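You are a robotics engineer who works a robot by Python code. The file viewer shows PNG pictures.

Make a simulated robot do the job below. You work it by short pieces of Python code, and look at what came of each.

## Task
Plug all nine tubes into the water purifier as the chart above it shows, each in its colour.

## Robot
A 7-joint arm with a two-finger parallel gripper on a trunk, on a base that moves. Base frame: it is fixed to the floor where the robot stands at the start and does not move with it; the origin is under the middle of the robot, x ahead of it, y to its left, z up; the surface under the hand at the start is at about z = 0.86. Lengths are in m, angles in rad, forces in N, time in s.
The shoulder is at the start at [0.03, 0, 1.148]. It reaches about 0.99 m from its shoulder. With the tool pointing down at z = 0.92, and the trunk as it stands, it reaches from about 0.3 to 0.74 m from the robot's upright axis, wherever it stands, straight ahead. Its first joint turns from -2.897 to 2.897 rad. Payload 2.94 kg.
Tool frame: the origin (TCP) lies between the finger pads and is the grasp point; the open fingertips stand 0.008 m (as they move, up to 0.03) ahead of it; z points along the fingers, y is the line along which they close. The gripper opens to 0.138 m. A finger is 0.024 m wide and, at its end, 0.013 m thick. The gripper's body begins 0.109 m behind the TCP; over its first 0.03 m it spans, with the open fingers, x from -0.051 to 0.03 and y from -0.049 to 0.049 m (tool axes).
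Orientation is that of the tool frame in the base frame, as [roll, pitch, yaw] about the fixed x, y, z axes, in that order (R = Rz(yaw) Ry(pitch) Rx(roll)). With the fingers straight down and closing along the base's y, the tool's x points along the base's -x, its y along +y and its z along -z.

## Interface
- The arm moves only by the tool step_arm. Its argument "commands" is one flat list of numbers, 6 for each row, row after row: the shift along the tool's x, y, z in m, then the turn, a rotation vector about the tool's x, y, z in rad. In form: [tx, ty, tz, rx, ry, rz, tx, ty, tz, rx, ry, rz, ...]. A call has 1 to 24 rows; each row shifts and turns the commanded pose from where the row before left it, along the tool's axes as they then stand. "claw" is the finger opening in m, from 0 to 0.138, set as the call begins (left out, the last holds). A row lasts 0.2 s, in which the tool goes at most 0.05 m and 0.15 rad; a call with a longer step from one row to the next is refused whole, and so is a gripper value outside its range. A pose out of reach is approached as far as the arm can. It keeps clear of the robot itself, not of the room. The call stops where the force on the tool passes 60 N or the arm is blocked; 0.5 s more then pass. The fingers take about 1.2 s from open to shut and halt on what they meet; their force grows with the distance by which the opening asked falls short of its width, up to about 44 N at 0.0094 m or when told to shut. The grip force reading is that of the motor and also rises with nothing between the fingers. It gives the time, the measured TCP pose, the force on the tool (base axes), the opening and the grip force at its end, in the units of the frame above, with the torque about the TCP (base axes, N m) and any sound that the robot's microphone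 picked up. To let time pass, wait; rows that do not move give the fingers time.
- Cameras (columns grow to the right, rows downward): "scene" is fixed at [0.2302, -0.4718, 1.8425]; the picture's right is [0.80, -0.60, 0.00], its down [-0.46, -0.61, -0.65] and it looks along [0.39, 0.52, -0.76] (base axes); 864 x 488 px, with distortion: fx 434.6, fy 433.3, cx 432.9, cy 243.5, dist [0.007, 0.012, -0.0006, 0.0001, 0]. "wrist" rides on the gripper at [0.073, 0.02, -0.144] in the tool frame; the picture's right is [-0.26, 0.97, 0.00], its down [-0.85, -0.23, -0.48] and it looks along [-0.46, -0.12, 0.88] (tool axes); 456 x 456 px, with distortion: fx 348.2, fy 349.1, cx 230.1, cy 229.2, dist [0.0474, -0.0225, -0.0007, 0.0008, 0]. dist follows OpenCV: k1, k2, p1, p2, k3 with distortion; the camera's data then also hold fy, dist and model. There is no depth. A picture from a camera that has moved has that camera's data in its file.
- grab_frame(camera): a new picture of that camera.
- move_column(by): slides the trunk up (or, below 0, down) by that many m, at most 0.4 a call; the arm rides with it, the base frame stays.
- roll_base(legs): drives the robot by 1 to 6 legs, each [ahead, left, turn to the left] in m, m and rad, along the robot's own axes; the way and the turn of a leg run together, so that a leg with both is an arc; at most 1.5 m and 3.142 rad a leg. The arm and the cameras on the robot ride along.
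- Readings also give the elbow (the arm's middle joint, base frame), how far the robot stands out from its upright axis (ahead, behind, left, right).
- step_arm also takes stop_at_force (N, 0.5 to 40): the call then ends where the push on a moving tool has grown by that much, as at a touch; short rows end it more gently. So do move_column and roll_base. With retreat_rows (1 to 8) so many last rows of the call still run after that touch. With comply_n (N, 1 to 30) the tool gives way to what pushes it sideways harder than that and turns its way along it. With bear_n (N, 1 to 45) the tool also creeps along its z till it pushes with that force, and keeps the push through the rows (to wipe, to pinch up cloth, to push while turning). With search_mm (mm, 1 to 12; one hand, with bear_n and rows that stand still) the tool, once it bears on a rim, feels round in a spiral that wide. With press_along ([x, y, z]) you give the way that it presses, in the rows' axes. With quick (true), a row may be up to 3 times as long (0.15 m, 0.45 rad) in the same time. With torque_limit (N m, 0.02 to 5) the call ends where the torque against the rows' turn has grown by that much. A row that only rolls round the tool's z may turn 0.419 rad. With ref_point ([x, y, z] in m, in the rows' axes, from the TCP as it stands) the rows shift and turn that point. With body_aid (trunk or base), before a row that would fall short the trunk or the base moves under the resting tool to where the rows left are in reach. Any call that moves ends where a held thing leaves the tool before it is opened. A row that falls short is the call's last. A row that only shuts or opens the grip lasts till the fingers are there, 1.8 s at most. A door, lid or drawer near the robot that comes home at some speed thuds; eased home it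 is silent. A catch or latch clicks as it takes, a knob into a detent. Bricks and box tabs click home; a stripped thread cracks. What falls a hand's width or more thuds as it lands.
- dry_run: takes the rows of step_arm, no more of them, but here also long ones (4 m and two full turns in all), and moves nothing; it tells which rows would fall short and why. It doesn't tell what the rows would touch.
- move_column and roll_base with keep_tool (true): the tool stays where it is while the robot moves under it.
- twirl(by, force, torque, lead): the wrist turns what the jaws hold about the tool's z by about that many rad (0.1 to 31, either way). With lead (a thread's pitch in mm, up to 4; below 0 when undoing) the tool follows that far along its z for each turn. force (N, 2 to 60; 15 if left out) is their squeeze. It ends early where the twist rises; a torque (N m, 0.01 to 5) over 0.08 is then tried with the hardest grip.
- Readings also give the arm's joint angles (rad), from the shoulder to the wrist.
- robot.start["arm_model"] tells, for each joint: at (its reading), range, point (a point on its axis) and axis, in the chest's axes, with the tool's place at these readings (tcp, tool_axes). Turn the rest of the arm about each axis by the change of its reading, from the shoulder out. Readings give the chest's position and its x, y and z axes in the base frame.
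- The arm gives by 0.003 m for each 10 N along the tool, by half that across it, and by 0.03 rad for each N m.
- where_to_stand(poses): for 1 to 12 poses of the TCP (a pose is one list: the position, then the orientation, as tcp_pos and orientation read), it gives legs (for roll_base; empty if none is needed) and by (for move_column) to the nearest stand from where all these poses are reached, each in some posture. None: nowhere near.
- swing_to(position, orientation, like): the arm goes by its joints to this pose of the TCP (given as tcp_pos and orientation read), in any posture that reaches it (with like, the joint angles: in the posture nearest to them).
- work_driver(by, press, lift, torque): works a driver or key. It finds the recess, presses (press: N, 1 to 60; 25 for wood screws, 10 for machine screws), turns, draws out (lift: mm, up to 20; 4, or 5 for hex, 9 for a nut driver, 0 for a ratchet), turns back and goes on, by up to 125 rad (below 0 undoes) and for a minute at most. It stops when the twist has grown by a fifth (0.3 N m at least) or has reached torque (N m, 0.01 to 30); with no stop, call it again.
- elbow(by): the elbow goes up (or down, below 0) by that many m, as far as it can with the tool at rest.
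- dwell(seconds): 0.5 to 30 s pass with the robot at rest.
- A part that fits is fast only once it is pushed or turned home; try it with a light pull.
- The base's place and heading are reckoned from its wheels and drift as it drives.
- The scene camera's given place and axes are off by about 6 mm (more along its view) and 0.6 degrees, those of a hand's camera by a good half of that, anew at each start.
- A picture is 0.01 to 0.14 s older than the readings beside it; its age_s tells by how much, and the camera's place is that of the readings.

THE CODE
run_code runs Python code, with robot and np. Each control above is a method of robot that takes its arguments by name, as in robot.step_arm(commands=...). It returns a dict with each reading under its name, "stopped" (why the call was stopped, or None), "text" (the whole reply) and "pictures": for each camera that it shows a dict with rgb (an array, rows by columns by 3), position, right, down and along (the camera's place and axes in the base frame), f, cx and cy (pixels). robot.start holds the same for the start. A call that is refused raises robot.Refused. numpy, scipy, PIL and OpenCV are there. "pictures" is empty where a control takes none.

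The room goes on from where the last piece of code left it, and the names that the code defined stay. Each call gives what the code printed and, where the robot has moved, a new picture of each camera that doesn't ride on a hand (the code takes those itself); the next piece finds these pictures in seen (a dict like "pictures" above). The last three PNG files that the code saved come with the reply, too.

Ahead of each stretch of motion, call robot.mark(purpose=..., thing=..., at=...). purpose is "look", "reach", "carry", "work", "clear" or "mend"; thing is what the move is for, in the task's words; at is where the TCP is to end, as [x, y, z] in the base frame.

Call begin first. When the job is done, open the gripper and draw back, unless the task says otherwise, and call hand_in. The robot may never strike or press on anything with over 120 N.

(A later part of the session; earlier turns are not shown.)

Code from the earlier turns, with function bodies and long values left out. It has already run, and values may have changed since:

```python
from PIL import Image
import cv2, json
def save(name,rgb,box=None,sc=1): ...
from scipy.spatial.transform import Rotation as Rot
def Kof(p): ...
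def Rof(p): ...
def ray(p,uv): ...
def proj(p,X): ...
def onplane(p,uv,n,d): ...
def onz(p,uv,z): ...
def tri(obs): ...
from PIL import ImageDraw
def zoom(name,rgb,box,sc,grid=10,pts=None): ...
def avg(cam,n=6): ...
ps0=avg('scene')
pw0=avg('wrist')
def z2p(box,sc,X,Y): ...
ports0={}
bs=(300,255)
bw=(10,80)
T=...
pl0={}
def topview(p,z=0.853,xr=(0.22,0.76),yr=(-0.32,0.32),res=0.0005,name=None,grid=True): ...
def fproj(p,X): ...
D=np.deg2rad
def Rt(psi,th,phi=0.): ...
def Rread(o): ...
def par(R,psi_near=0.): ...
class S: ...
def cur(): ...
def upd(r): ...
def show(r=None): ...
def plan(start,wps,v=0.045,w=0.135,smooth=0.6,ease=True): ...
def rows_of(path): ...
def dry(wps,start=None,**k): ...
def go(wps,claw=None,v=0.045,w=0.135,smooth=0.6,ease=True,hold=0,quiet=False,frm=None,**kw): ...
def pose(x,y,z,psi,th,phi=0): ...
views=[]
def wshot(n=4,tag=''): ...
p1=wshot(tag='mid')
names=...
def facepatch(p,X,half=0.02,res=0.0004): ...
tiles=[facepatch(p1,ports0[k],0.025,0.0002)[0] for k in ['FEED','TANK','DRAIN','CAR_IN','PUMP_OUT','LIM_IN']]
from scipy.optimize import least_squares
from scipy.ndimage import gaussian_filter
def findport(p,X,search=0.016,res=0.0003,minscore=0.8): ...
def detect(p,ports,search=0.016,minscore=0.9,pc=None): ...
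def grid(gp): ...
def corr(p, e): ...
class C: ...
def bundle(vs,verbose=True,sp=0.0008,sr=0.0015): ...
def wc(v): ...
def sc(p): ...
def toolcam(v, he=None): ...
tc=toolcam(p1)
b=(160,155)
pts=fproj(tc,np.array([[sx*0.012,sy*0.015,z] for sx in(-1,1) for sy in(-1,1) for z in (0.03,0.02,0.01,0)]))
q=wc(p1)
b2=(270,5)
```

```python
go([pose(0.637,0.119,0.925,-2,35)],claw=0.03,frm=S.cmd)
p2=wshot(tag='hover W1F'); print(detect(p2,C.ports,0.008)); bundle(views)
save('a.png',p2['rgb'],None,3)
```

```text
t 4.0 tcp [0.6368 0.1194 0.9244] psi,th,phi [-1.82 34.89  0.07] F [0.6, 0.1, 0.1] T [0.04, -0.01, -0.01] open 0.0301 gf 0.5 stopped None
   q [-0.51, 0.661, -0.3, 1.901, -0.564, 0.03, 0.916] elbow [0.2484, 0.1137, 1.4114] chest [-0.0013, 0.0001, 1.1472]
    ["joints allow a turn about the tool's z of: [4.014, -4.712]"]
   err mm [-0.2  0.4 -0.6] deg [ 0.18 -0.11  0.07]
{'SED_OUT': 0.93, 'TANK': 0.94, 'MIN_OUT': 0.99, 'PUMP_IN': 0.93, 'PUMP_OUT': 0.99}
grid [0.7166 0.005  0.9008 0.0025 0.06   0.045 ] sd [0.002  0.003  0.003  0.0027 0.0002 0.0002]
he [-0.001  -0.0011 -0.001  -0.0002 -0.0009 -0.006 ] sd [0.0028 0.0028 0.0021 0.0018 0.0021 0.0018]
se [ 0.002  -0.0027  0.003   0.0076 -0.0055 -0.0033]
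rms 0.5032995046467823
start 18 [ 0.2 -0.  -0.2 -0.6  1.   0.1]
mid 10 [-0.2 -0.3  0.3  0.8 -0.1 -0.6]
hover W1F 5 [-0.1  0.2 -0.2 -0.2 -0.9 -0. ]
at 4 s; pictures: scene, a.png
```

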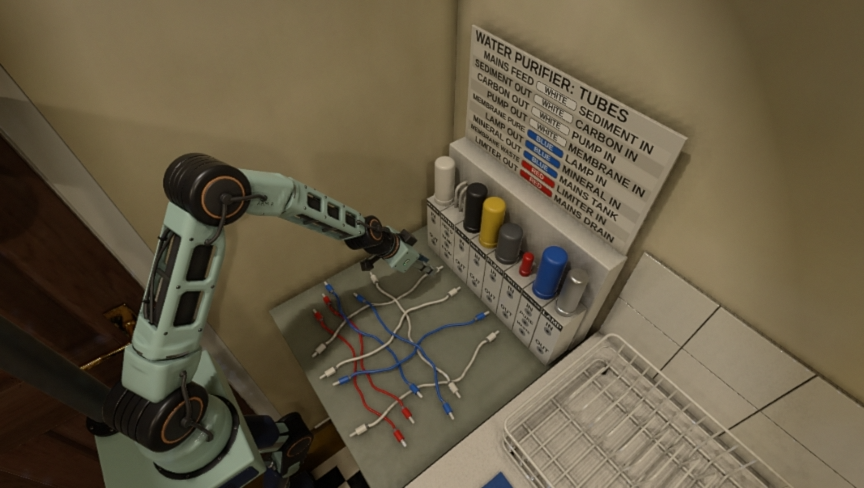

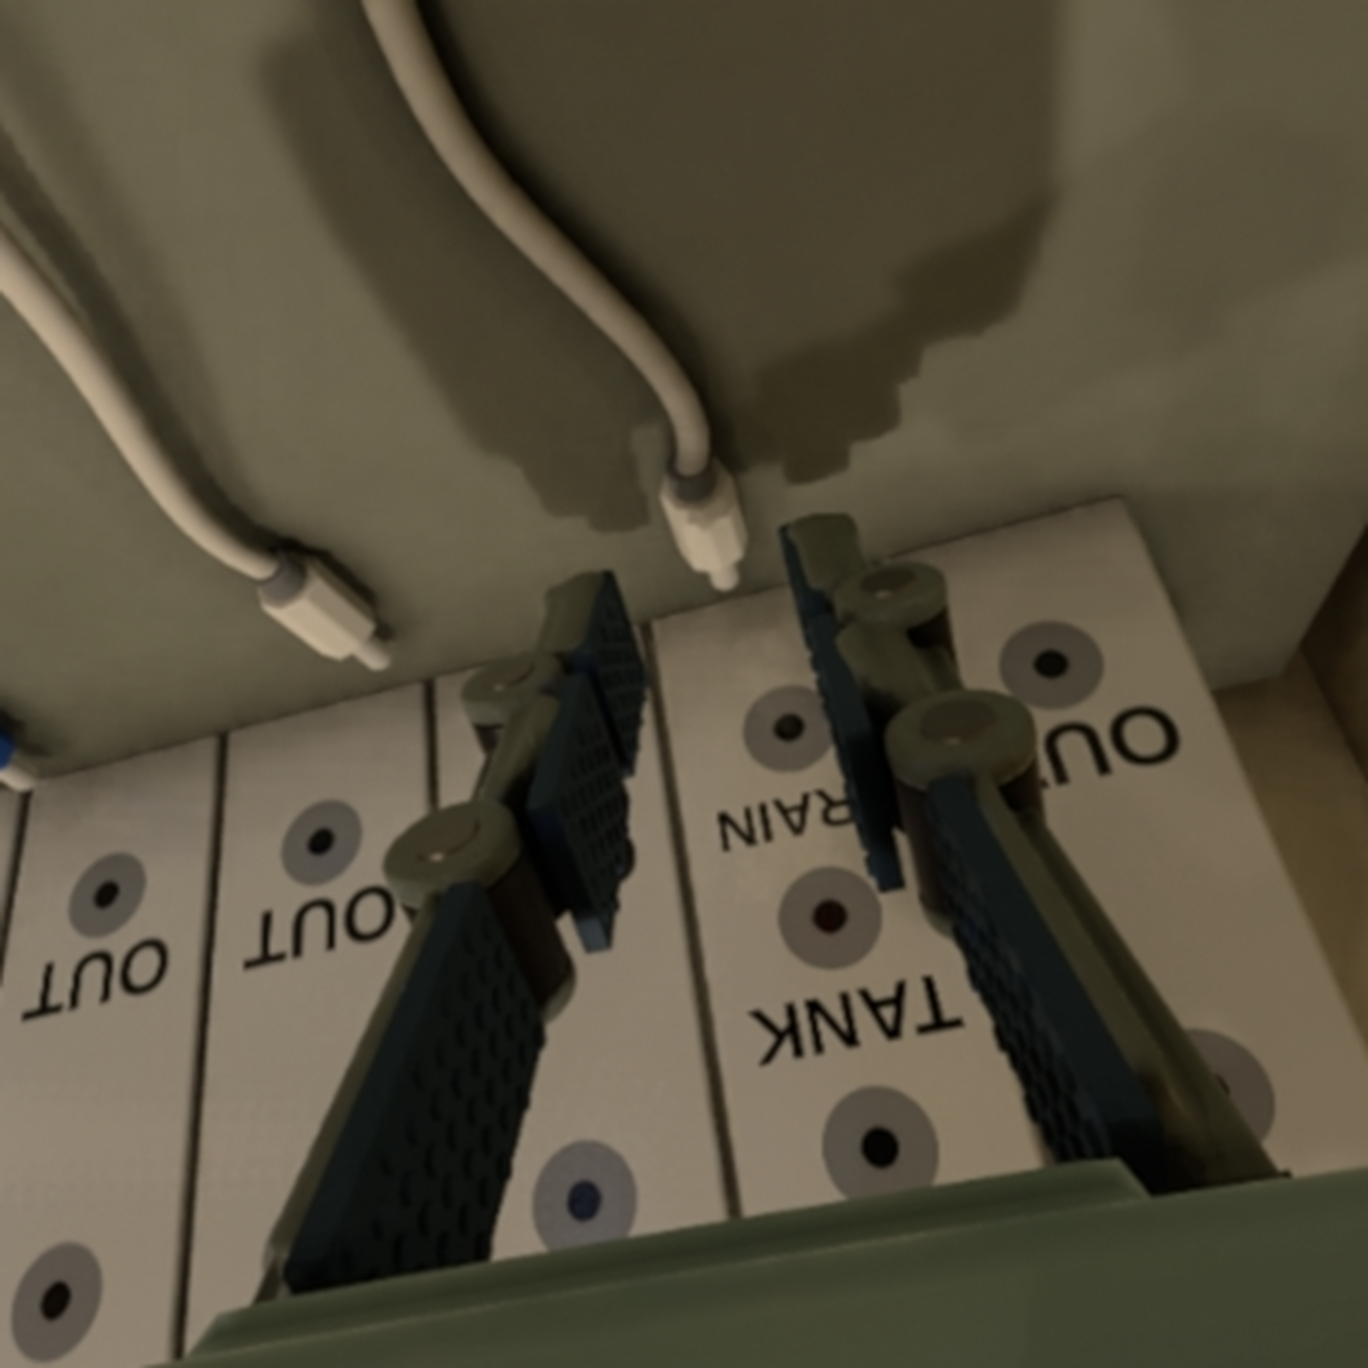

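```python
class M: pass
M.L=0.024; M.R=0.0075; M.SL=0.015; M.SR=0.0031; M.FR=0.0045; M.FL=0.006; M.n=8
def plugframe(F,psi,pitch=0.,roll=0.):
    R=Rot.from_euler('ZYX',[psi,-pitch,roll]).as_matrix(); return np.array(F),R
def plug_pts(F,R):
    # F: centre of the body's front face; R[:,0] points to the tip
    an=(np.arange(M.n)+.5)*2*np.pi/M.n; rc=M.R/np.cos(np.pi/M.n)
    ring=lambda x,r,an: np.stack([np.full_like(an,x),r*np.cos(an),r*np.sin(an)],1)@R.T+F
    a2=np.arange(24)*2*np.pi/24
    body=(ring(0,rc,an),ring(-M.L,rc,an))
    stem=np.vstack([ring(0,M.SR,a2)]+[ring(M.SL-M.SR+M.SR*np.sin(t),M.SR*np.cos(t),a2) for t in np.linspace(0,1.5,6)])
    fer=np.vstack([ring(-M.L,M.FR,a2),ring(-M.L-M.FL,M.FR,a2)])
    return body,stem,fer
def overlay(name,p,plugs,box=None,sc=10,extra=None,gain=1.4,half=32,ret=False):
    if box is None:
        c=fproj(p,plugs[0][0]-0.004*plugs[0][1][:,0])[0]; box=(int(c[0]-half),int(c[1]-half),int(c[0]+half),int(c[1]+half))
    im=Image.fromarray(np.clip(p['rgb']*gain,0,255).astype(np.uint8)).crop(box); im=im.resize((im.width*sc,im.height*sc),Image.BICUBIC); d=ImageDraw.Draw(im)
    tf=lambda uv:[((u-box[0]+.5)*sc,(v-box[1]+.5)*sc) for u,v in uv]
    for F,R in plugs:
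        body,stem,fer=plug_pts(F,R)
        for Pn,col in((np.vstack(body),(0,255,0)),(stem,(255,0,255)),(fer,(0,255,255))):
            uv=fproj(p,Pn); h=cv2.convexHull(uv.astype(np.float32))[:,0]; t=tf(h); d.line(t+t[:1],fill=col)
        t=tf(fproj(p,body[1])); d.line(t+t[:1],fill=(0,255,0))
    if extra is not None:
        for X,Y in tf(fproj(p,extra)): d.ellipse([X-1.5,Y-1.5,X+1.5,Y+1.5],fill=(255,255,0))
    if ret: return im
    im.save(name); return box
q1=wc(p1);q2=wc(p2)
print(tri([(q1,z2p((160,155),8,727,338)),(q2,np.array([724/3-.5,577/3-.5]))]))
print(tri([(q1,z2p((160,155),8,727,338)),(q2,np.array([724/3-.5,577/3-.5])),(sc(ps0),z2p(bs,6,852,72))]))
print('face foot',onplane(q2,(646/3,624/3),[1,0,0],C.gp[0]),onplane(q2,(223/3,733/3),[1,0,0],C.gp[0]),onplane(q2,(1122/3,497/3),[1,0,0],C.gp[0]))
zoom('a.png',p2['rgb'],(205,140,265,205),14,grid=5)
zoom('b.png',p2['rgb'],(75,170,140,230),14,grid=5)
```

```text
(array([0.70078641, 0.1186372 , 0.866098  ]), [array([0.1, 0. ]), array([-0.2, -0. ])])
(array([0.69710989, 0.11896276, 0.86878955]), [array([ 0.1, -0.3]), array([-0.2,  0.3]), array([-0., -0.])])
face foot [0.71661821 0.09537239 0.86390782] [ 0.71661821 -0.02425419  0.86349348] [0.71661821 0.21267698 0.86356876]
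at 4 s; pictures: a.png, b.png
```

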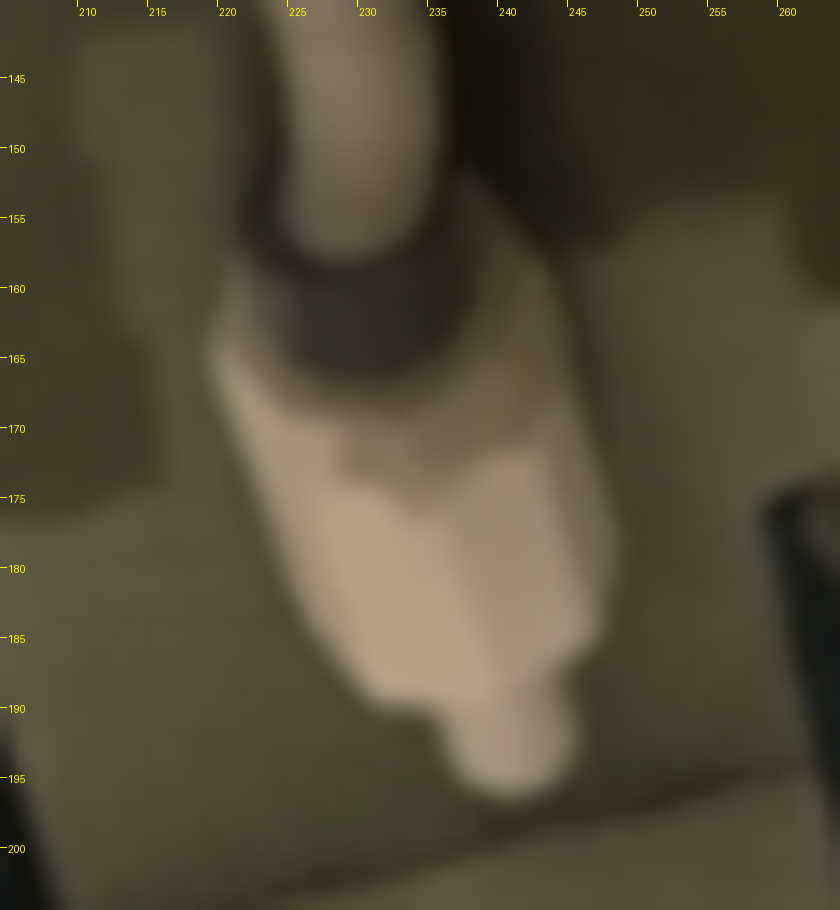

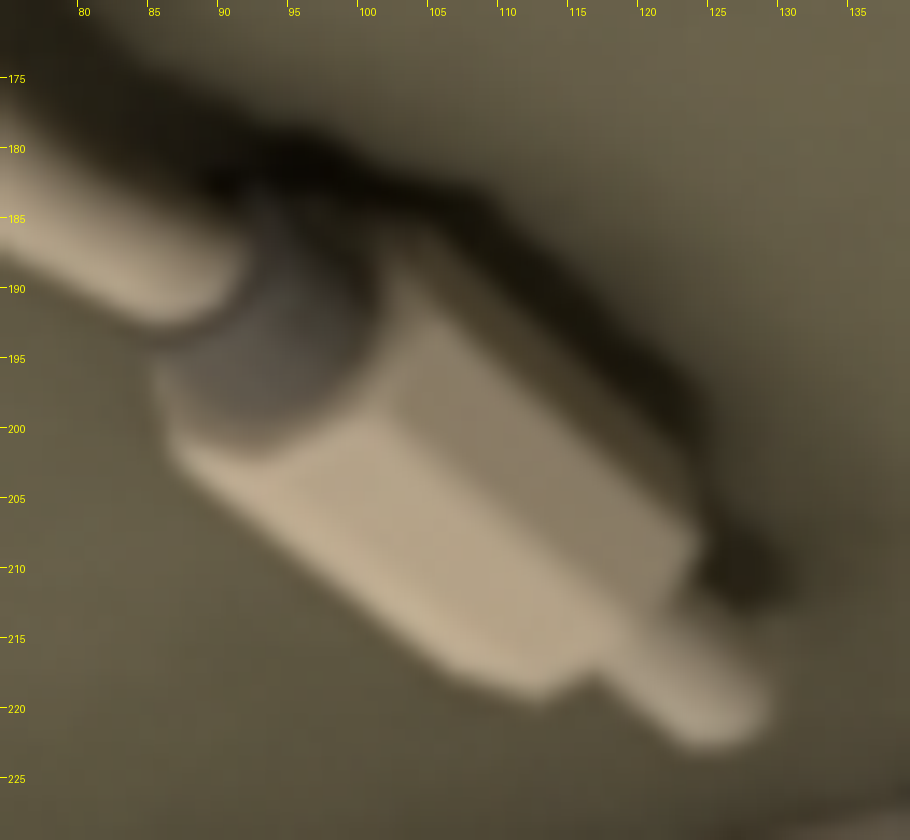

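```python
from scipy.ndimage import map_coordinates
from scipy.optimize import minimize
def grads(p,sig):
    key='g%.1f'%sig
    if key not in p:
        im=np.sqrt(p['rgb'].astype(np.float32)+4)*16
        p[key]=(np.stack([gaussian_filter(im[...,c],sig,order=(0,1)) for c in range(3)],-1),np.stack([gaussian_filter(im[...,c],sig,order=(1,0)) for c in range(3)],-1))
    return p[key]
def hull(uv): return cv2.convexHull(uv.astype(np.float32),clockwise=False)[:,0].astype(float)
def samp(h,n):
    h2=np.vstack([h,h[:1]]); d=np.linalg.norm(np.diff(h2,axis=0),axis=1); s=np.r_[0,np.cumsum(d)]
    t=(np.arange(n)+.5)/n*s[-1]; i=np.clip(np.searchsorted(s,t)-1,0,len(d)-1)
    e=(h2[i+1]-h2[i])/np.maximum(d[i],1e-9)[:,None]; P=h2[i]+e*(t-s[i])[:,None]
    return P,np.stack([e[:,1],-e[:,0]],1),s[-1]/n
def sdist(h,P):
    h2=np.vstack([h,h[:1]]); e=np.diff(h2,axis=0); l=np.linalg.norm(e,axis=1); ok=l>1e-6; e=e[ok]/l[ok,None]
    n=np.stack([e[:,1],-e[:,0]],1); return (np.einsum('pkc,kc->pk',P[:,None,:]-h[ok][None],n)).max(1)
def fingerhulls(tcq,op):
    hs=[]
    for s in(-1,1):
        y0=s*op/2; y1=s*(op/2+0.012)
        hs.append(hull(fproj(tcq,np.array([[x,y,z] for x in(-.0125,.0125) for y in(y0,y1) for z in(-0.04,0.0245)]))))
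    return hs
def edgescore(p,F,R,sig,occ=()):
    body,stem,fer=plug_pts(F,R); hb=hull(fproj(p,np.vstack(body))); hs=hull(fproj(p,stem)); hf=hull(fproj(p,fer))
    behind=(p['position']-F)@R[:,0]<-0.012
    gx,gy=grads(p,sig); tot=0
    sg=lambda d:np.clip(d/1.0,0,1)
    Pb,Nb,lb=samp(hb,90);Ps,Ns,ls=samp(hs,50);Pf,Nf,lf=samp(hf,50)
    if behind: wb=sg(sdist(hf,Pb)+.5); ws=sg(sdist(hb,Ps)); wf=np.ones(50)*0.7
    else: wb=sg(sdist(hs,Pb)+.5); ws=np.ones(50); wf=sg(sdist(hb,Pf))*0.7
    P=np.vstack([Pb,Ps,Pf]);N=np.vstack([Nb,Ns,Nf]);w=np.r_[wb*lb,ws*ls*1.5,wf*lf]
    for h in occ: w=w*sg(sdist(h,P)-1.0)
    mp=P.astype(np.float32)[None]
    GX=np.stack([map_coordinates(gx[...,c],[P[:,1],P[:,0]],order=1) for c in range(3)],1);GY=np.stack([map_coordinates(gy[...,c],[P[:,1],P[:,0]],order=1) for c in range(3)],1)
    gn=np.linalg.norm(GX*N[:,:1]+GY*N[:,1:],axis=1); gt=np.linalg.norm(-GX*N[:,1:]+GY*N[:,:1],axis=1)
    return (w*(np.sqrt(gn+1)-0.5*np.sqrt(gt+1))).sum()/(w.sum()+3)
def fitplug(cams,x0,free=(0,1,3,5),sd=(0.003,0.003,0.001,0.1,0.03,0.2),occ=None,n=300,seed=0,prior=0.02):
    # x: front centre xyz, yaw, pitch, roll
    x0=np.array(x0,float); free=list(free); sd=np.array(sd); rng=np.random.default_rng(seed)
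    occ=occ or [()]*len(cams)
    def f(u,sig):
        x=x0.copy(); x[free]+=u*sd[free]; F,R=plugframe(x[:3],*x[3:])
        return -np.mean([edgescore(c,F,R,sig,o) for c,o in zip(cams,occ)])+prior*np.sum(u**2)
    U=np.vstack([np.zeros(len(free)),rng.normal(size=(n,len(free)))]); v=[f(u,1.5) for u in U]
    best=None
    for i in np.argsort(v)[:4]:
        u=U[i]
        for sig,st in((1.5,.3),(0.7,.15)):
            s=minimize(f,u,args=(sig,),method='Nelder-Mead',options=dict(initial_simplex=np.vstack([u,u+st*np.eye(len(u))]),xatol=0.01,fatol=1e-3,maxfev=250)); u=s.x
        if best is None or s.fun<best.fun: best=s
    x=x0.copy(); x[free]+=best.x*sd[free]; return x,-best.fun
def pf(x): return plugframe(x[:3],*x[3:])
def pp(x): return 'front %s yaw,pitch,roll %s'%(x[:3].round(4),np.rad2deg(x[3:]).round(1))
xa,s=fitplug([q1,q2],[0.685,0.119,0.871,D(-2),0,0],free=(0,1,2,3,5)); print(pp(xa),s)
xb,s=fitplug([q2],[0.679,0.033,0.871,0,0,0]); print(pp(xb),s)
xc,s=fitplug([q1],[0.521,0.209,0.871,D(85),0,0]); print(pp(xc),s)
def tile(name,ims):
    Wd=sum(i.width for i in ims); I=Image.new('RGB',(Wd,max(i.height for i in ims))); x=0
    for i in ims: I.paste(i,(x,0)); x+=i.width
    I.save(name)
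tile('a.png',[overlay('',q2,[pf(xa)],ret=True,sc=9),overlay('',q2,[pf(xb)],ret=True,sc=9),overlay('',q1,[pf(xc)],ret=True,sc=8,half=36)])
```

```text
front [0.6837 0.1199 0.8695] yaw,pitch,roll [-3.4  0.  -3.3] 3.0209439866888457
front [0.6771 0.0357 0.871 ] yaw,pitch,roll [-0.1  0.   4.7] 2.9731051151448393
front [0.5216 0.2089 0.871 ] yaw,pitch,roll [83.3  0.  16. ] 3.5304993736614607
at 4 s; pictures: a.png
```

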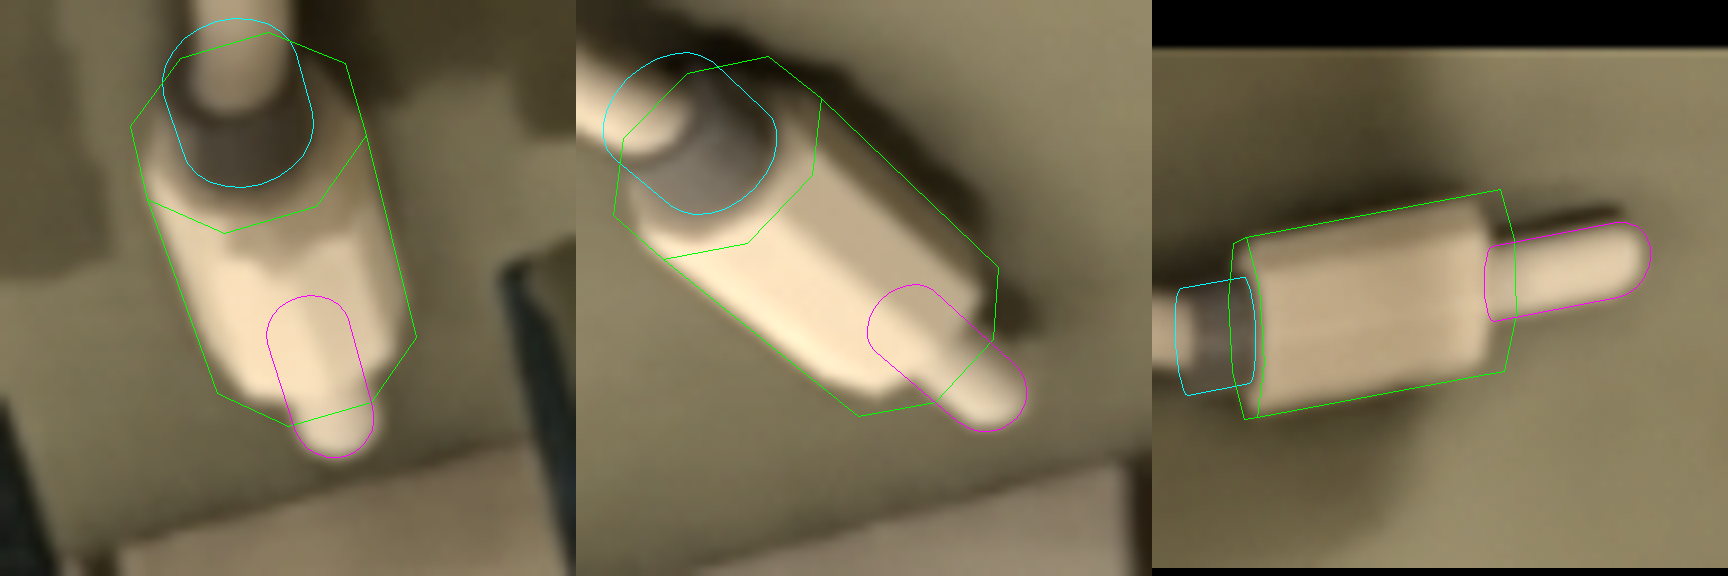

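```python
M.L=0.022;M.R=0.007;M.SL=0.016;M.SR=0.0032;M.FR=0.0048;M.FL=0.005
for it in range(2):
    xa,s1=fitplug([q1,q2],xa,free=(0,1,2,3,5),n=60);xb,s2=fitplug([q2],xb,n=60);xc,s3=fitplug([q1],xc,n=60)
    print(pp(xa),pp(xb),pp(xc),s1,s2,s3)
    def f(u):
        M.L,M.R,M.SL,M.SR,M.FR,M.FL=u*1e-3
        return -(edgescore(q2,*pf(xa),.7)+edgescore(q1,*pf(xa),.7)+edgescore(q2,*pf(xb),.7)+edgescore(q1,*pf(xc),.7))
    u=np.array([M.L,M.R,M.SL,M.SR,M.FR,M.FL])*1e3
    s=minimize(f,u,method='Nelder-Mead',options=dict(initial_simplex=np.vstack([u,u+.3*np.eye(6)]),maxfev=400)); f(s.x); print(s.x.round(2))
tile('a.png',[overlay('',q2,[pf(xa)],ret=True,sc=9),overlay('',q2,[pf(xb)],ret=True,sc=9),overlay('',q1,[pf(xc)],ret=True,sc=8,half=36)])
```

```text
front [0.684  0.1198 0.8687] yaw,pitch,roll [ -2.9   0.  -18.9] front [0.6757 0.0358 0.871 ] yaw,pitch,roll [  1.    0.  -10.7] front [0.5214 0.2071 0.871 ] yaw,pitch,roll [83.1  0.   8.7] 3.6492164011802504 3.666186679216264 4.208755572579516
[21.64  6.85 16.02  3.07  4.5   5.31]
front [0.6842 0.1198 0.8685] yaw,pitch,roll [ -3.    0.  -21.4] front [0.6755 0.0358 0.871 ] yaw,pitch,roll [  0.9   0.  -13.4] front [0.5213 0.207  0.871 ] yaw,pitch,roll [83.1  0.   6.2] 3.7489283625948446 3.810379592022383 4.304189042862801
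[21.62  6.84 16.11  3.07  4.53  5.13]
at 4 s; pictures: a.png
```

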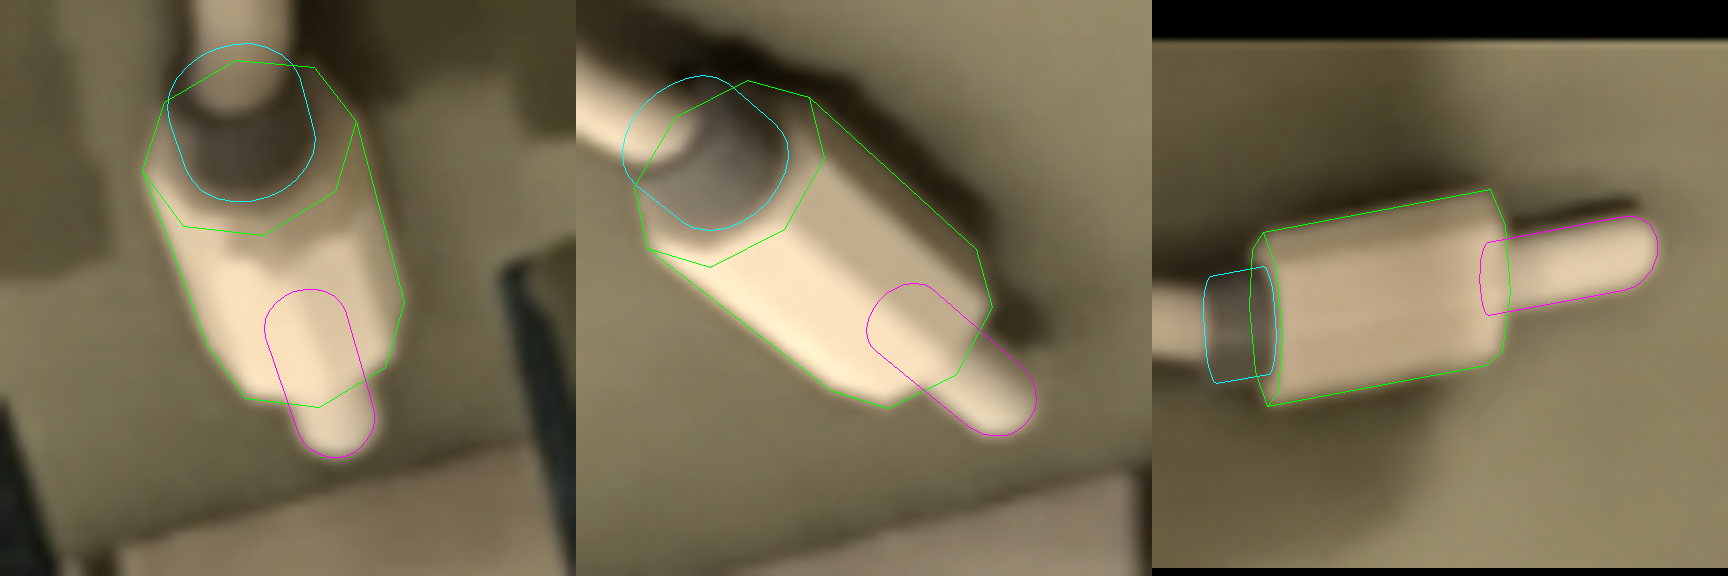

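```python
M.L=0.0218;M.R=0.0069;M.SL=0.016;M.SR=0.0031;M.FR=0.0045;M.FL=0.005
robot.mark(purpose='reach',thing='white tube, plug nearest the purifier',at=[0.657,0.121,0.891])
go([pose(0.657,0.121,0.899,-3,35)],frm=S.cmd,v=0.02)
r=go([pose(0.657,0.121,0.885,-3,35)],frm=S.cmd,v=0.0012,smooth=0,ease=False,stop_at_force=3)
p3=wshot(tag='touch W1F'); print(detect(p3,C.ports,0.008)); save('a.png',p3['rgb'],None,3)
```

```text
t 4.9 tcp [0.6583 0.1221 0.8986] psi,th,phi [-2.67 34.72  0.17] F [-0.3, 0.0, -0.1] T [-0.02, 0.01, 0.01] open 0.0298 gf 0.0 stopped None
   q [-0.499, 0.754, -0.298, 1.819, -0.543, 0.021, 0.925] elbow [0.2727, 0.1208, 1.3893] chest [-0.0011, 0.0001, 1.1472]
    ["joints allow a turn about the tool's z of: [4.014, -4.712]"]
   err mm [ 1.3  1.1 -0.4] deg [ 0.33 -0.28  0.17]
t 7.3 tcp [0.6571 0.1223 0.8914] psi,th,phi [-3.19 34.89  0.07] F [0.8, -0.2, -0.4] T [-0.01, 0.02, 0.01] open 0.0299 gf 0.0 stopped stopped in row 10: the force on the tool changed by as much as was asked; the commanded pose now lies on the row's line, as far along as the tool got
   q [-0.518, 0.773, -0.323, 1.819, -0.531, 0.005, 0.935] elbow [0.2738, 0.1253, 1.3821] chest [-0.0014, 0.0001, 1.1472]
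    ["joints allow a turn about the tool's z of: [5.411, -6.283]", "stopped in row 10: the force on the tool changed by as much as was asked; the commanded pose now lies on the row's line, as far along as the tool got"]
   err mm [0.1 1.3 6.4] deg [-0.19 -0.11  0.07]
{'SED_OUT': 0.98, 'TANK': 1.0, 'MIN_OUT': 0.99}
at 7 s; pictures: scene, a.png
```

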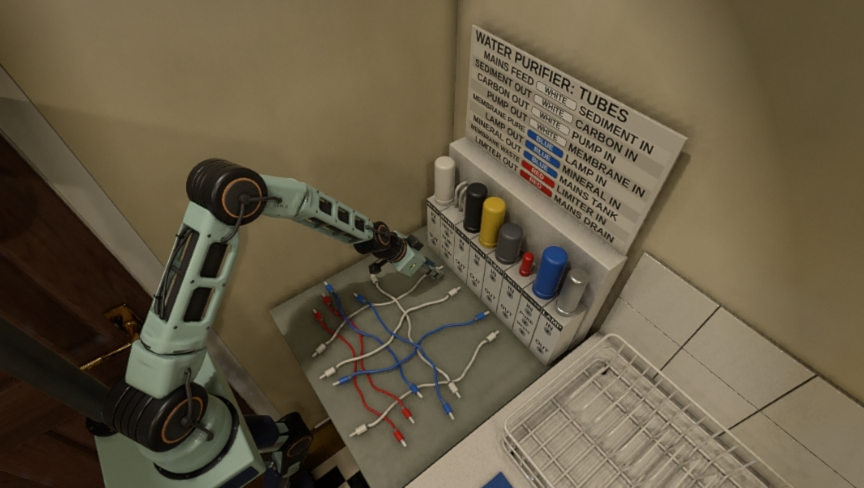

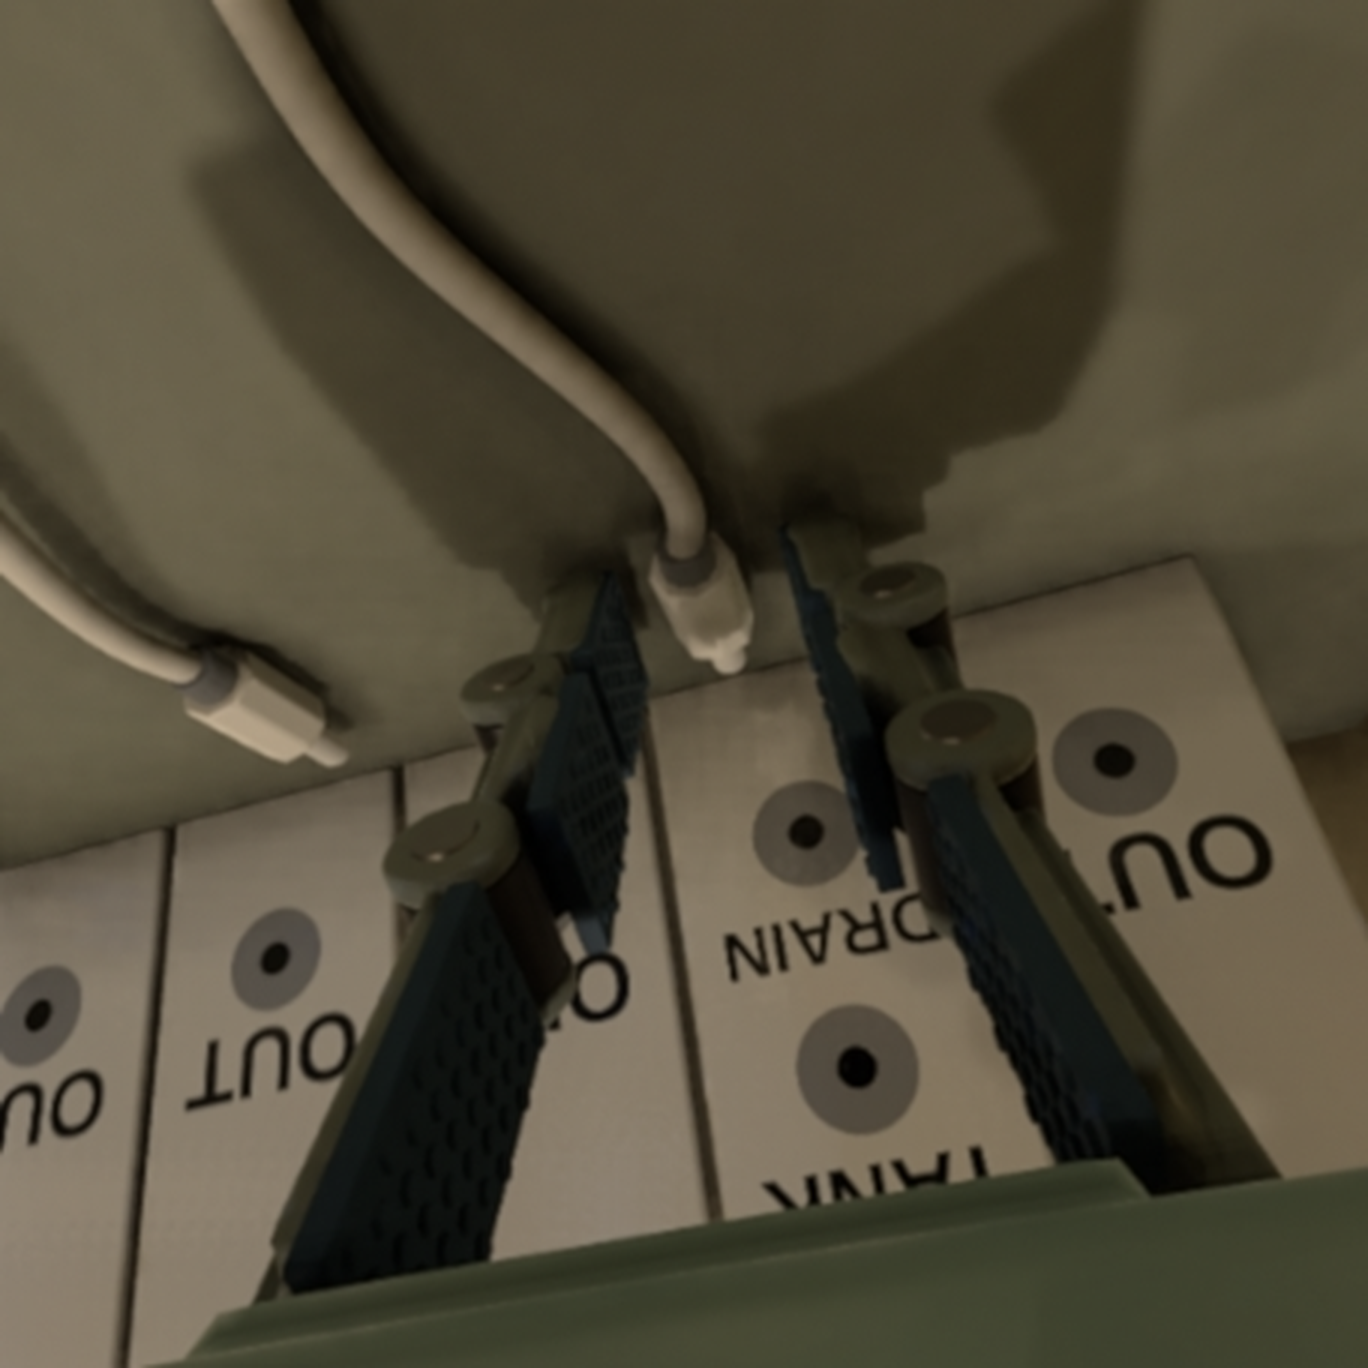

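```python
detect(p2,C.ports,0.005,minscore=0.95,pc=wc(p2)); detect(p1,C.ports,0.005,minscore=0.95,pc=wc(p1))
print({v['tag']:list(v['obs']) for v in views[1:]})
bundle(views)
q1,q2,q3=wc(p1),wc(p2),wc(p3)
for q,uv in((q2,(646,624)),(q2,(223,733)),(q2,(1122,497)),(q3,(398,768)),(q3,(170,827)),(q3,(1191,555))): print('foot',onplane(q,np.array(uv)/3-.5,[1,0,0],C.gp[0]).round(4))
tc=toolcam(p3)
print(onplane(tc,z2p(b,8,354,283),[1,0,0],0.012).round(4),onplane(tc,z2p(b,8,797,172),[1,0,0],0.012).round(4),onplane(tc,z2p(b,8,452,585),[1,0,0],-0.012).round(4))
xa,s=fitplug([q1,q2,q3],xa,free=(0,1,2,3,5),n=60); print(pp(xa),s)
xb,s=fitplug([q2,q3],xb,free=(0,1,2,3,5),n=60); print(pp(xb),s)
xc,s=fitplug([q1,wc(pw0)],xc,free=(0,1,2,3,5),n=60); print(pp(xc),s)
tile('a.png',[overlay('',q3,[pf(xa)],ret=True,sc=9),overlay('',q3,[pf(xb)],ret=True,sc=9)])
def toolpose(v):
    # tool pose from the refined camera pose
    q=wc(v); t=toolcam(v); R=Rof(q).T@Rof(t); return q['position']-R@t['position'],R
for v in views:
    p_,R_=toolpose(v); print(v['tag'],p_.round(4),np.rad2deg(par(R_)).round(2),v['tcp'])
```

```text
{'mid': ['FEED', 'CAR_IN', 'PUMP_OUT', 'LIM_IN', 'LIM_OUT', 'MEM_IN', 'PURE', 'WASTE'], 'hover W1F': ['TANK', 'MIN_OUT', 'PUMP_OUT'], 'touch W1F': ['SED_OUT', 'TANK', 'MIN_OUT']}
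grid [7.152e-01 6.000e-03 9.012e-01 3.000e-04 5.990e-02 4.510e-02] sd [0.0021 0.003  0.0028 0.0025 0.0002 0.0002]
he [-0.0016 -0.0003 -0.0023  0.0026  0.0011 -0.005 ] sd [0.0028 0.0027 0.0022 0.0023 0.002  0.0017]
se [ 0.     -0.0049  0.005   0.0061 -0.005  -0.0008]
rms 0.31593824211424787
start 18 [ 0.4  0.2 -0.2 -0.7  0.6 -0.2]
mid 8 [ 0.1 -0.3 -0.   0.8 -0.2 -0.7]
hover W1F 3 [ 0.3 -0.3 -0.6  0.1 -0.  -0.1]
touch W1F 3 [-1.   0.4  0.6 -0.  -0.3  0.6]
foot [0.7152 0.0959 0.8638]
foot [ 0.7152 -0.0237  0.8632]
foot [0.7152 0.2135 0.8636]
foot [0.7152 0.036  0.8636]
foot [ 0.7152 -0.024   0.8633]
foot [0.7152 0.2131 0.8629]
[ 0.012  -0.0134  0.0217] [0.012  0.0159 0.0215] [-0.012  -0.0138  0.0241]
front [0.6832 0.1204 0.8688] yaw,pitch,roll [ -2.8   0.  -25.2] 3.766758808327364
front [0.6755 0.0357 0.8703] yaw,pitch,roll [  1.1   0.  -13.7] 3.7435992688474635
front [0.5207 0.2079 0.8709] yaw,pitch,roll [83.1  0.   6.7] 4.076686135769509
start [0.3071 0.1756 1.2987] [-0.01  0.12 -0.02] [0.3062 0.1758 1.2985]
mid [0.4996 0.1212 1.0492] [ 0.07 26.81  0.11] [0.5004 0.1224 1.05  ]
hover W1F [0.6365 0.1212 0.9244] [-1.85 34.79  0.06] [0.6368 0.1194 0.9244]
touch W1F [0.6574 0.1217 0.8916] [-3.19 34.86  0.11] [0.6571 0.1223 0.8914]
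at 7 s; pictures: a.png
```

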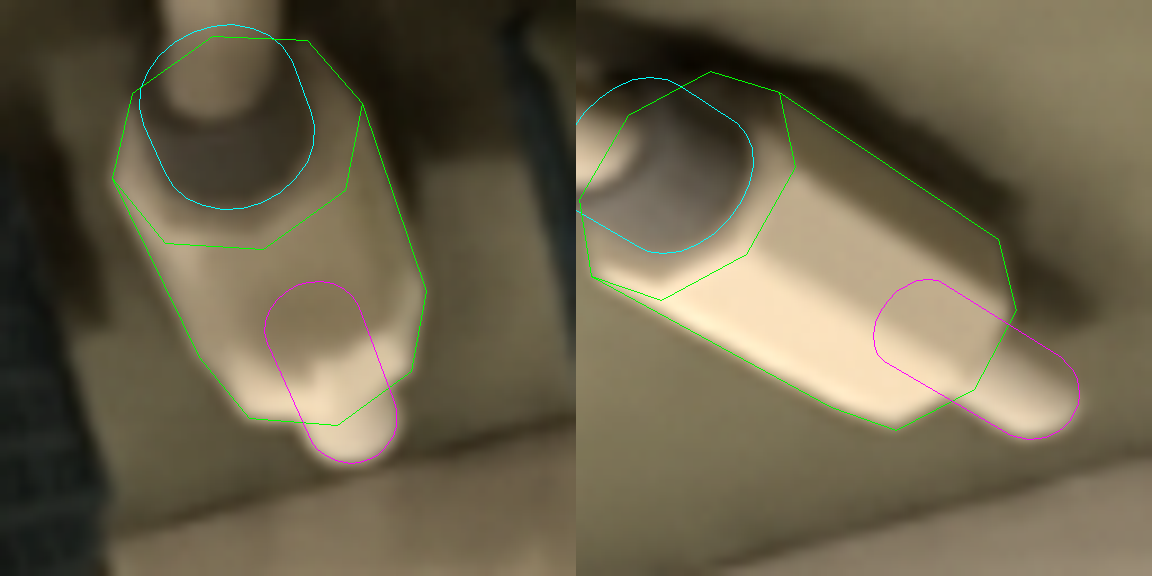

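```python
FO=[(z2p((160,155),8,354,283),(0.012,-0.015)),(z2p((160,155),8,797,168),(0.012,0.015)),(z2p((160,155),8,452,585),(-0.012,-0.015))]
C.L=0.025; C.HT=0.0378
def bundle(vs,verbose=True,sp=0.0008,sr=0.0015,nshow=3):
    vs=[v for v in vs if len(v.get('obs',{}))>0]
    t0=toolcam(vs[0],np.zeros(6))
    def res(x):
        gp=x[:6];he=x[6:12];se=x[12:18];L=x[18]; G=grid(gp); r=[he[:3]/0.003,he[3:]/0.005,se[:3]/0.006,se[3:]/0.009,[(gp[4]-0.06)/1e-4,(gp[5]-0.045)/1e-4]]
        q=corr(ps0,se); ks=list(ps0['obs']); r.append(((fproj(q,np.array([G[k] for k in ks]))-np.array([ps0['obs'][k] for k in ks]))/0.3).ravel())
        t=corr(t0,he); r.append(((fproj(t,np.array([[a[0],a[1],L] for _,a in FO]))-np.array([u for u,_ in FO]))/1.0).ravel())
        r.append([((gp[2]-C.HT)-(0.8912-0.012*np.sin(D(35))-L*np.cos(D(35))))/0.0008])
        for i,v in enumerate(vs):
            e=x[19+6*i:25+6*i]; r+= [e[:3]/sp,e[3:]/sr]
            q=corr(corr(v,he),e); ks=list(v['obs'])
            r.append(((fproj(q,np.array([G[k] for k in ks]))-np.array([v['obs'][k] for k in ks]))/0.2).ravel())
        return np.concatenate(r)
    x0=np.r_[C.gp,C.he,C.se,C.L,np.concatenate([v.get('e',np.zeros(6)) for v in vs])]
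    s=least_squares(res,x0,x_scale=1e-3,loss='soft_l1',f_scale=2.,max_nfev=15)
    x=s.x; C.gp=x[:6];C.he=x[6:12];C.se=x[12:18];C.L=x[18]; C.ports=grid(C.gp); C.zt=C.gp[2]-C.HT
    sd=np.sqrt(np.diag(np.linalg.inv(s.jac.T@s.jac)))
    for i,v in enumerate(vs): v['e']=x[19+6*i:25+6*i]
    if verbose:
        np.set_printoptions(suppress=True)
        print('grid',C.gp.round(4),'sd',sd[:6].round(4)); print('he',C.he.round(4),'sd',sd[6:12].round(4),'L',C.L.round(4)); print('rms',np.sqrt(np.mean(s.fun**2)))
        for v in vs[-nshow:]: print(v['tag'],len(v['obs']),(v['e']*1e3).round(1))
bundle(views)
q1,q2,q3=wc(p1),wc(p2),wc(p3)
x_=xa.copy(); x_[2]=C.zt+0.007; x_[0]-=0.003
xa2,s=fitplug([q3],x_,n=100); print(pp(xa2),s)
xa3,s=fitplug([q3,q2,q1],x_,free=(0,1,2,3,4,5),n=100); print(pp(xa3),s)
p_,R_=toolpose(p3); print(p_,np.rad2deg(par(R_)),'corners',p_+R_@[-0.012,0,C.L],p_+R_@[0.012,0,C.L],C.zt)
```

```text
grid [0.7145 0.0051 0.9003 0.0008 0.06   0.0451] sd [0.0013 0.0008 0.0018 0.0024 0.0001 0.0001]
he [-0.0027 -0.0015 -0.0024  0.0021  0.0011 -0.0053] sd [0.0005 0.0013 0.0018 0.0022 0.002  0.0016] L 0.0266
rms 0.3365622846443505
mid 8 [ 0.2 -0.3 -0.   0.7 -0.2 -0.7]
hover W1F 3 [ 0.3 -0.1 -0.6  0.  -0.1 -0.2]
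touch W1F 3 [-1.   0.5  0.6 -0.1 -0.2  0.7]
front [0.6795 0.1201 0.8695] yaw,pitch,roll [ -2.8   0.  -25.1] 3.86951912950432
front [0.6809 0.1198 0.8688] yaw,pitch,roll [ -2.8   0.2 -24.6] 3.7456819561115493
[0.65736637 0.12172548 0.89179634] [-3.1947537  34.86873422  0.11545238] corners [0.6823636  0.12036052 0.87686044] [0.66270397 0.12148511 0.86314032] 0.8624908690350581
at 7 s; pictures: none, as the robot has not moved
```

```python
def est_from(v):
    p_,R_=toolpose(v); return np.r_[p_,par(R_,S.psi)]
def grip(claw):
    r=robot.step_arm(commands=[0,0,0,0,0,0],claw=claw); upd(r); show(); return r
e=est_from(p3)
go([e+np.array([-0.004,-0.0002,0.0005,0,0,0])],frm=e,smooth=0,ease=False)
grip(0.0)
p4=wshot(tag='grip W1F'); print(detect(p4,C.ports,0.006,minscore=0.95,pc=wc(p4))); bundle(views,nshow=1)
q4=wc(p4)
def occ_of(v): return fingerhulls(toolcam(v),v['open'])
xg,s=fitplug([q4],xa2,free=(0,1,3,4,5),occ=[occ_of(p4)],n=200); print(pp(xg),s)
tile('a.png',[overlay('',q4,[pf(xg)],ret=True,sc=10,half=45)])
```

```text
t 7.9 tcp [0.654  0.1219 0.8928] psi,th,phi [-3.18 34.89  0.17] F [0.4, 0.9, 0.4] T [0.01, 0.0, -0.03] open 0.0299 gf 0.0 stopped None
   q [-0.529, 0.77, -0.333, 1.833, -0.527, -0.005, 0.935] elbow [0.271, 0.1265, 1.3828] chest [-0.0013, 0.0001, 1.1472]
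    ["joints allow a turn about the tool's z of: [5.411, -5.585]"]
   err mm [0.6 0.4 0.5] deg [0.01 0.02 0.05]
t 8.7 tcp [0.654  0.122  0.8927] psi,th,phi [-3.18 34.89  0.17] F [0.6, -0.6, -0.5] T [-0.01, 0.0, 0.0] open 0.0149 gf 43.8 stopped None
   q [-0.529, 0.77, -0.332, 1.833, -0.527, -0.005, 0.935] elbow [0.271, 0.1265, 1.3828] chest [-0.0013, 0.0001, 1.1472]
    ['mean force: [-0.12, 0.38, 0.23]', "joints allow a turn about the tool's z of: [5.411, -5.585]"]
{'SED_OUT': 0.99, 'TANK': 0.99, 'MIN_OUT': 0.99, 'PUMP_OUT': 0.99}
grid [0.7146 0.0053 0.8999 0.0004 0.0599 0.0451] sd [0.0013 0.0007 0.0017 0.0023 0.0001 0.0001]
he [-0.0025 -0.0014 -0.0019  0.0025  0.0012 -0.0049] sd [0.0005 0.0012 0.0018 0.0022 0.0019 0.0015] L 0.0271
rms 0.3493833419193579
grip W1F 4 [-0.1  0.7  0.7 -0.1  0.6  0.8]
front [0.6792 0.12   0.8695] yaw,pitch,roll [ -2.9  -0.6 -26.9] 3.109173667712816
at 9 s; pictures: scene, a.png
```

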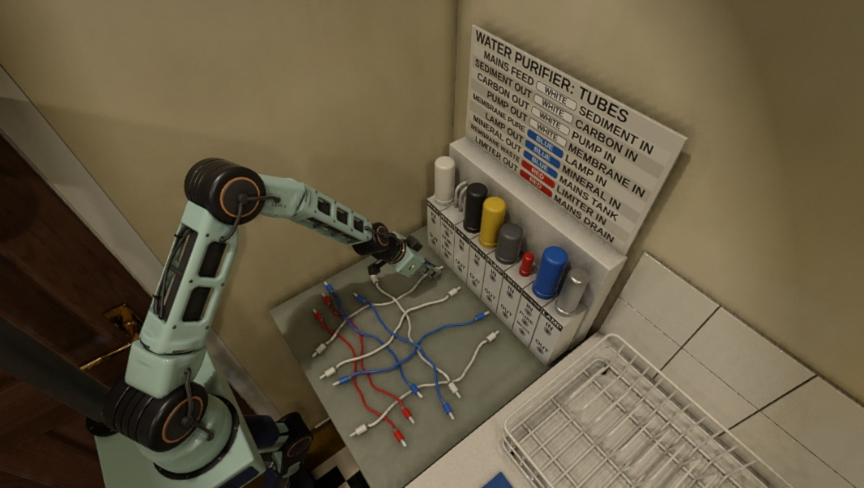

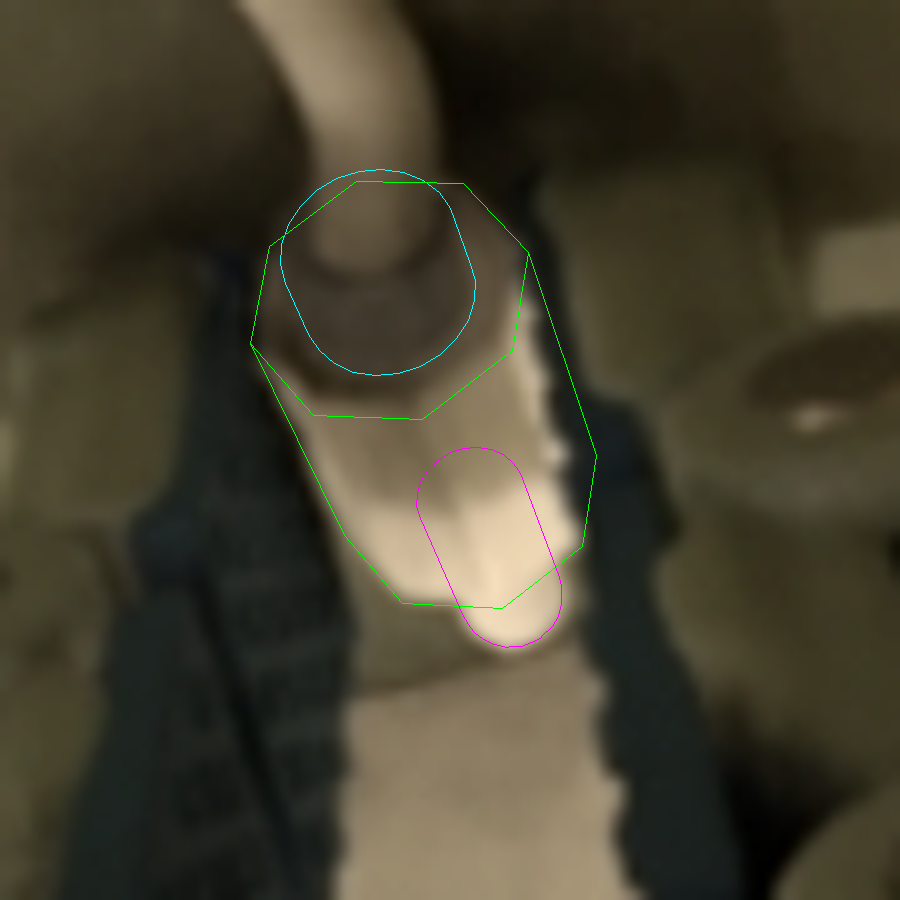

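```python
class H: pass
def sethold(v,x):
    p_,R_=toolpose(v); F,R=pf(x); H.F=R_.T@(F-p_); H.R=R_.T@R; H.a=H.R[:,0]; H.tip=H.F+M.SL*H.a
    print('in hand: front',H.F.round(4),'axis',H.a.round(3),'tilt %.1f'%np.rad2deg(np.arctan2(H.a[2],-H.a[0])),'side %.1f'%np.rad2deg(np.arcsin(H.a[1])))
def heldx(v):
    p_,R_=toolpose(v); R=R_@H.R; e=Rot.from_matrix(R).as_euler('ZYX'); return np.r_[p_+R_@H.F,e[0],-e[1],e[2]]
def inspose(port,gap,phi=0.,psi_add=0.):
    # tool pose that has the held plug square to the face, its tip 'gap' before it
    th=np.arctan2(H.a[2],-H.a[0]); 
    f=lambda u:(Rt(u[0],u[1],phi)@H.a)[1:]
    u=least_squares(f,[0,th]).x; R=Rt(u[0],u[1],phi)
    return np.r_[C.ports[port]-[gap,0,0]-R@H.tip,u[0]+psi_add,u[1],phi]
sethold(p4,xg)
tgt=inspose('SED_OUT',0.004); print(tgt)
robot.mark(purpose='carry',thing='white tube to SEDIMENT OUT',at=[float(x) for x in inspose('SED_OUT',-0.016)[:3]])
e=est_from(p4)
go([e+[0,0.008,0.022,0,0,0],tgt-[0.006,0.004,0,0,0,0],tgt],frm=e,v=0.025)
p5=wshot(tag='pre SED_OUT'); print(detect(p5,C.ports,0.006,minscore=0.95,pc=wc(p5))); bundle(views,nshow=1)
q5=wc(p5); xh=heldx(p5); print(pp(xh),'tip',xh[:3]+M.SL*pf(xh)[1][:,0],C.ports['SED_OUT'])
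def ringpts(X):
    a=np.linspace(0,2*np.pi,24,endpoint=False); return np.vstack([X+r*np.stack([0*a,np.cos(a),np.sin(a)],1) for r in(0.0035,0.011)])
tile('a.png',[overlay('',q5,[pf(xh)],ret=True,sc=10,half=45,extra=ringpts(C.ports['SED_OUT']))]); save('b.png',p5['rgb'],None,2)
```

```text
in hand: front [-0.008   0.0002  0.0329] axis [-0.814  0.006  0.581] tilt 35.5 side 0.4
[ 0.66894612  0.18503751  0.92200669 -0.00620222  0.62040294  0.        ]
t 10.1 tcp [0.6673 0.1855 0.9218] psi,th,phi [-0.32 35.41  0.07] F [-0.8, 0.5, -0.8] T [-0.02, 0.0, 0.01] open 0.0149 gf 43.8 stopped None
   q [-0.572, 0.752, -0.269, 1.723, -0.51, 0.129, 0.92] elbow [0.2641, 0.139, 1.388] chest [-0.0012, -0.0, 1.1472]
    ["joints allow a turn about the tool's z of: [3.665, -4.538]"]
   err mm [-1.6  0.5 -0.2] deg [ 0.03 -0.14  0.07]
{'DRAIN': 0.98, 'CAR_OUT': 0.99}
grid [0.7147 0.0054 0.8997 0.0005 0.0599 0.0451] sd [0.0013 0.0006 0.0017 0.0022 0.0001 0.0001]
he [-0.0026 -0.0012 -0.002   0.0028  0.0012 -0.005 ] sd [0.0004 0.0012 0.0017 0.0022 0.0018 0.0014] L 0.0273
rms 0.37083608890388015
pre SED_OUT 2 [-0.2  0.8 -0.8 -0.6 -0.6  0.2]
front [0.6937 0.1854 0.8995] yaw,pitch,roll [ -0.   -0.1 -27. ] tip [0.70965147 0.18543191 0.89943788] [0.71461316 0.18521398 0.89971283]
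at 10 s; pictures: scene, a.png, b.png
```

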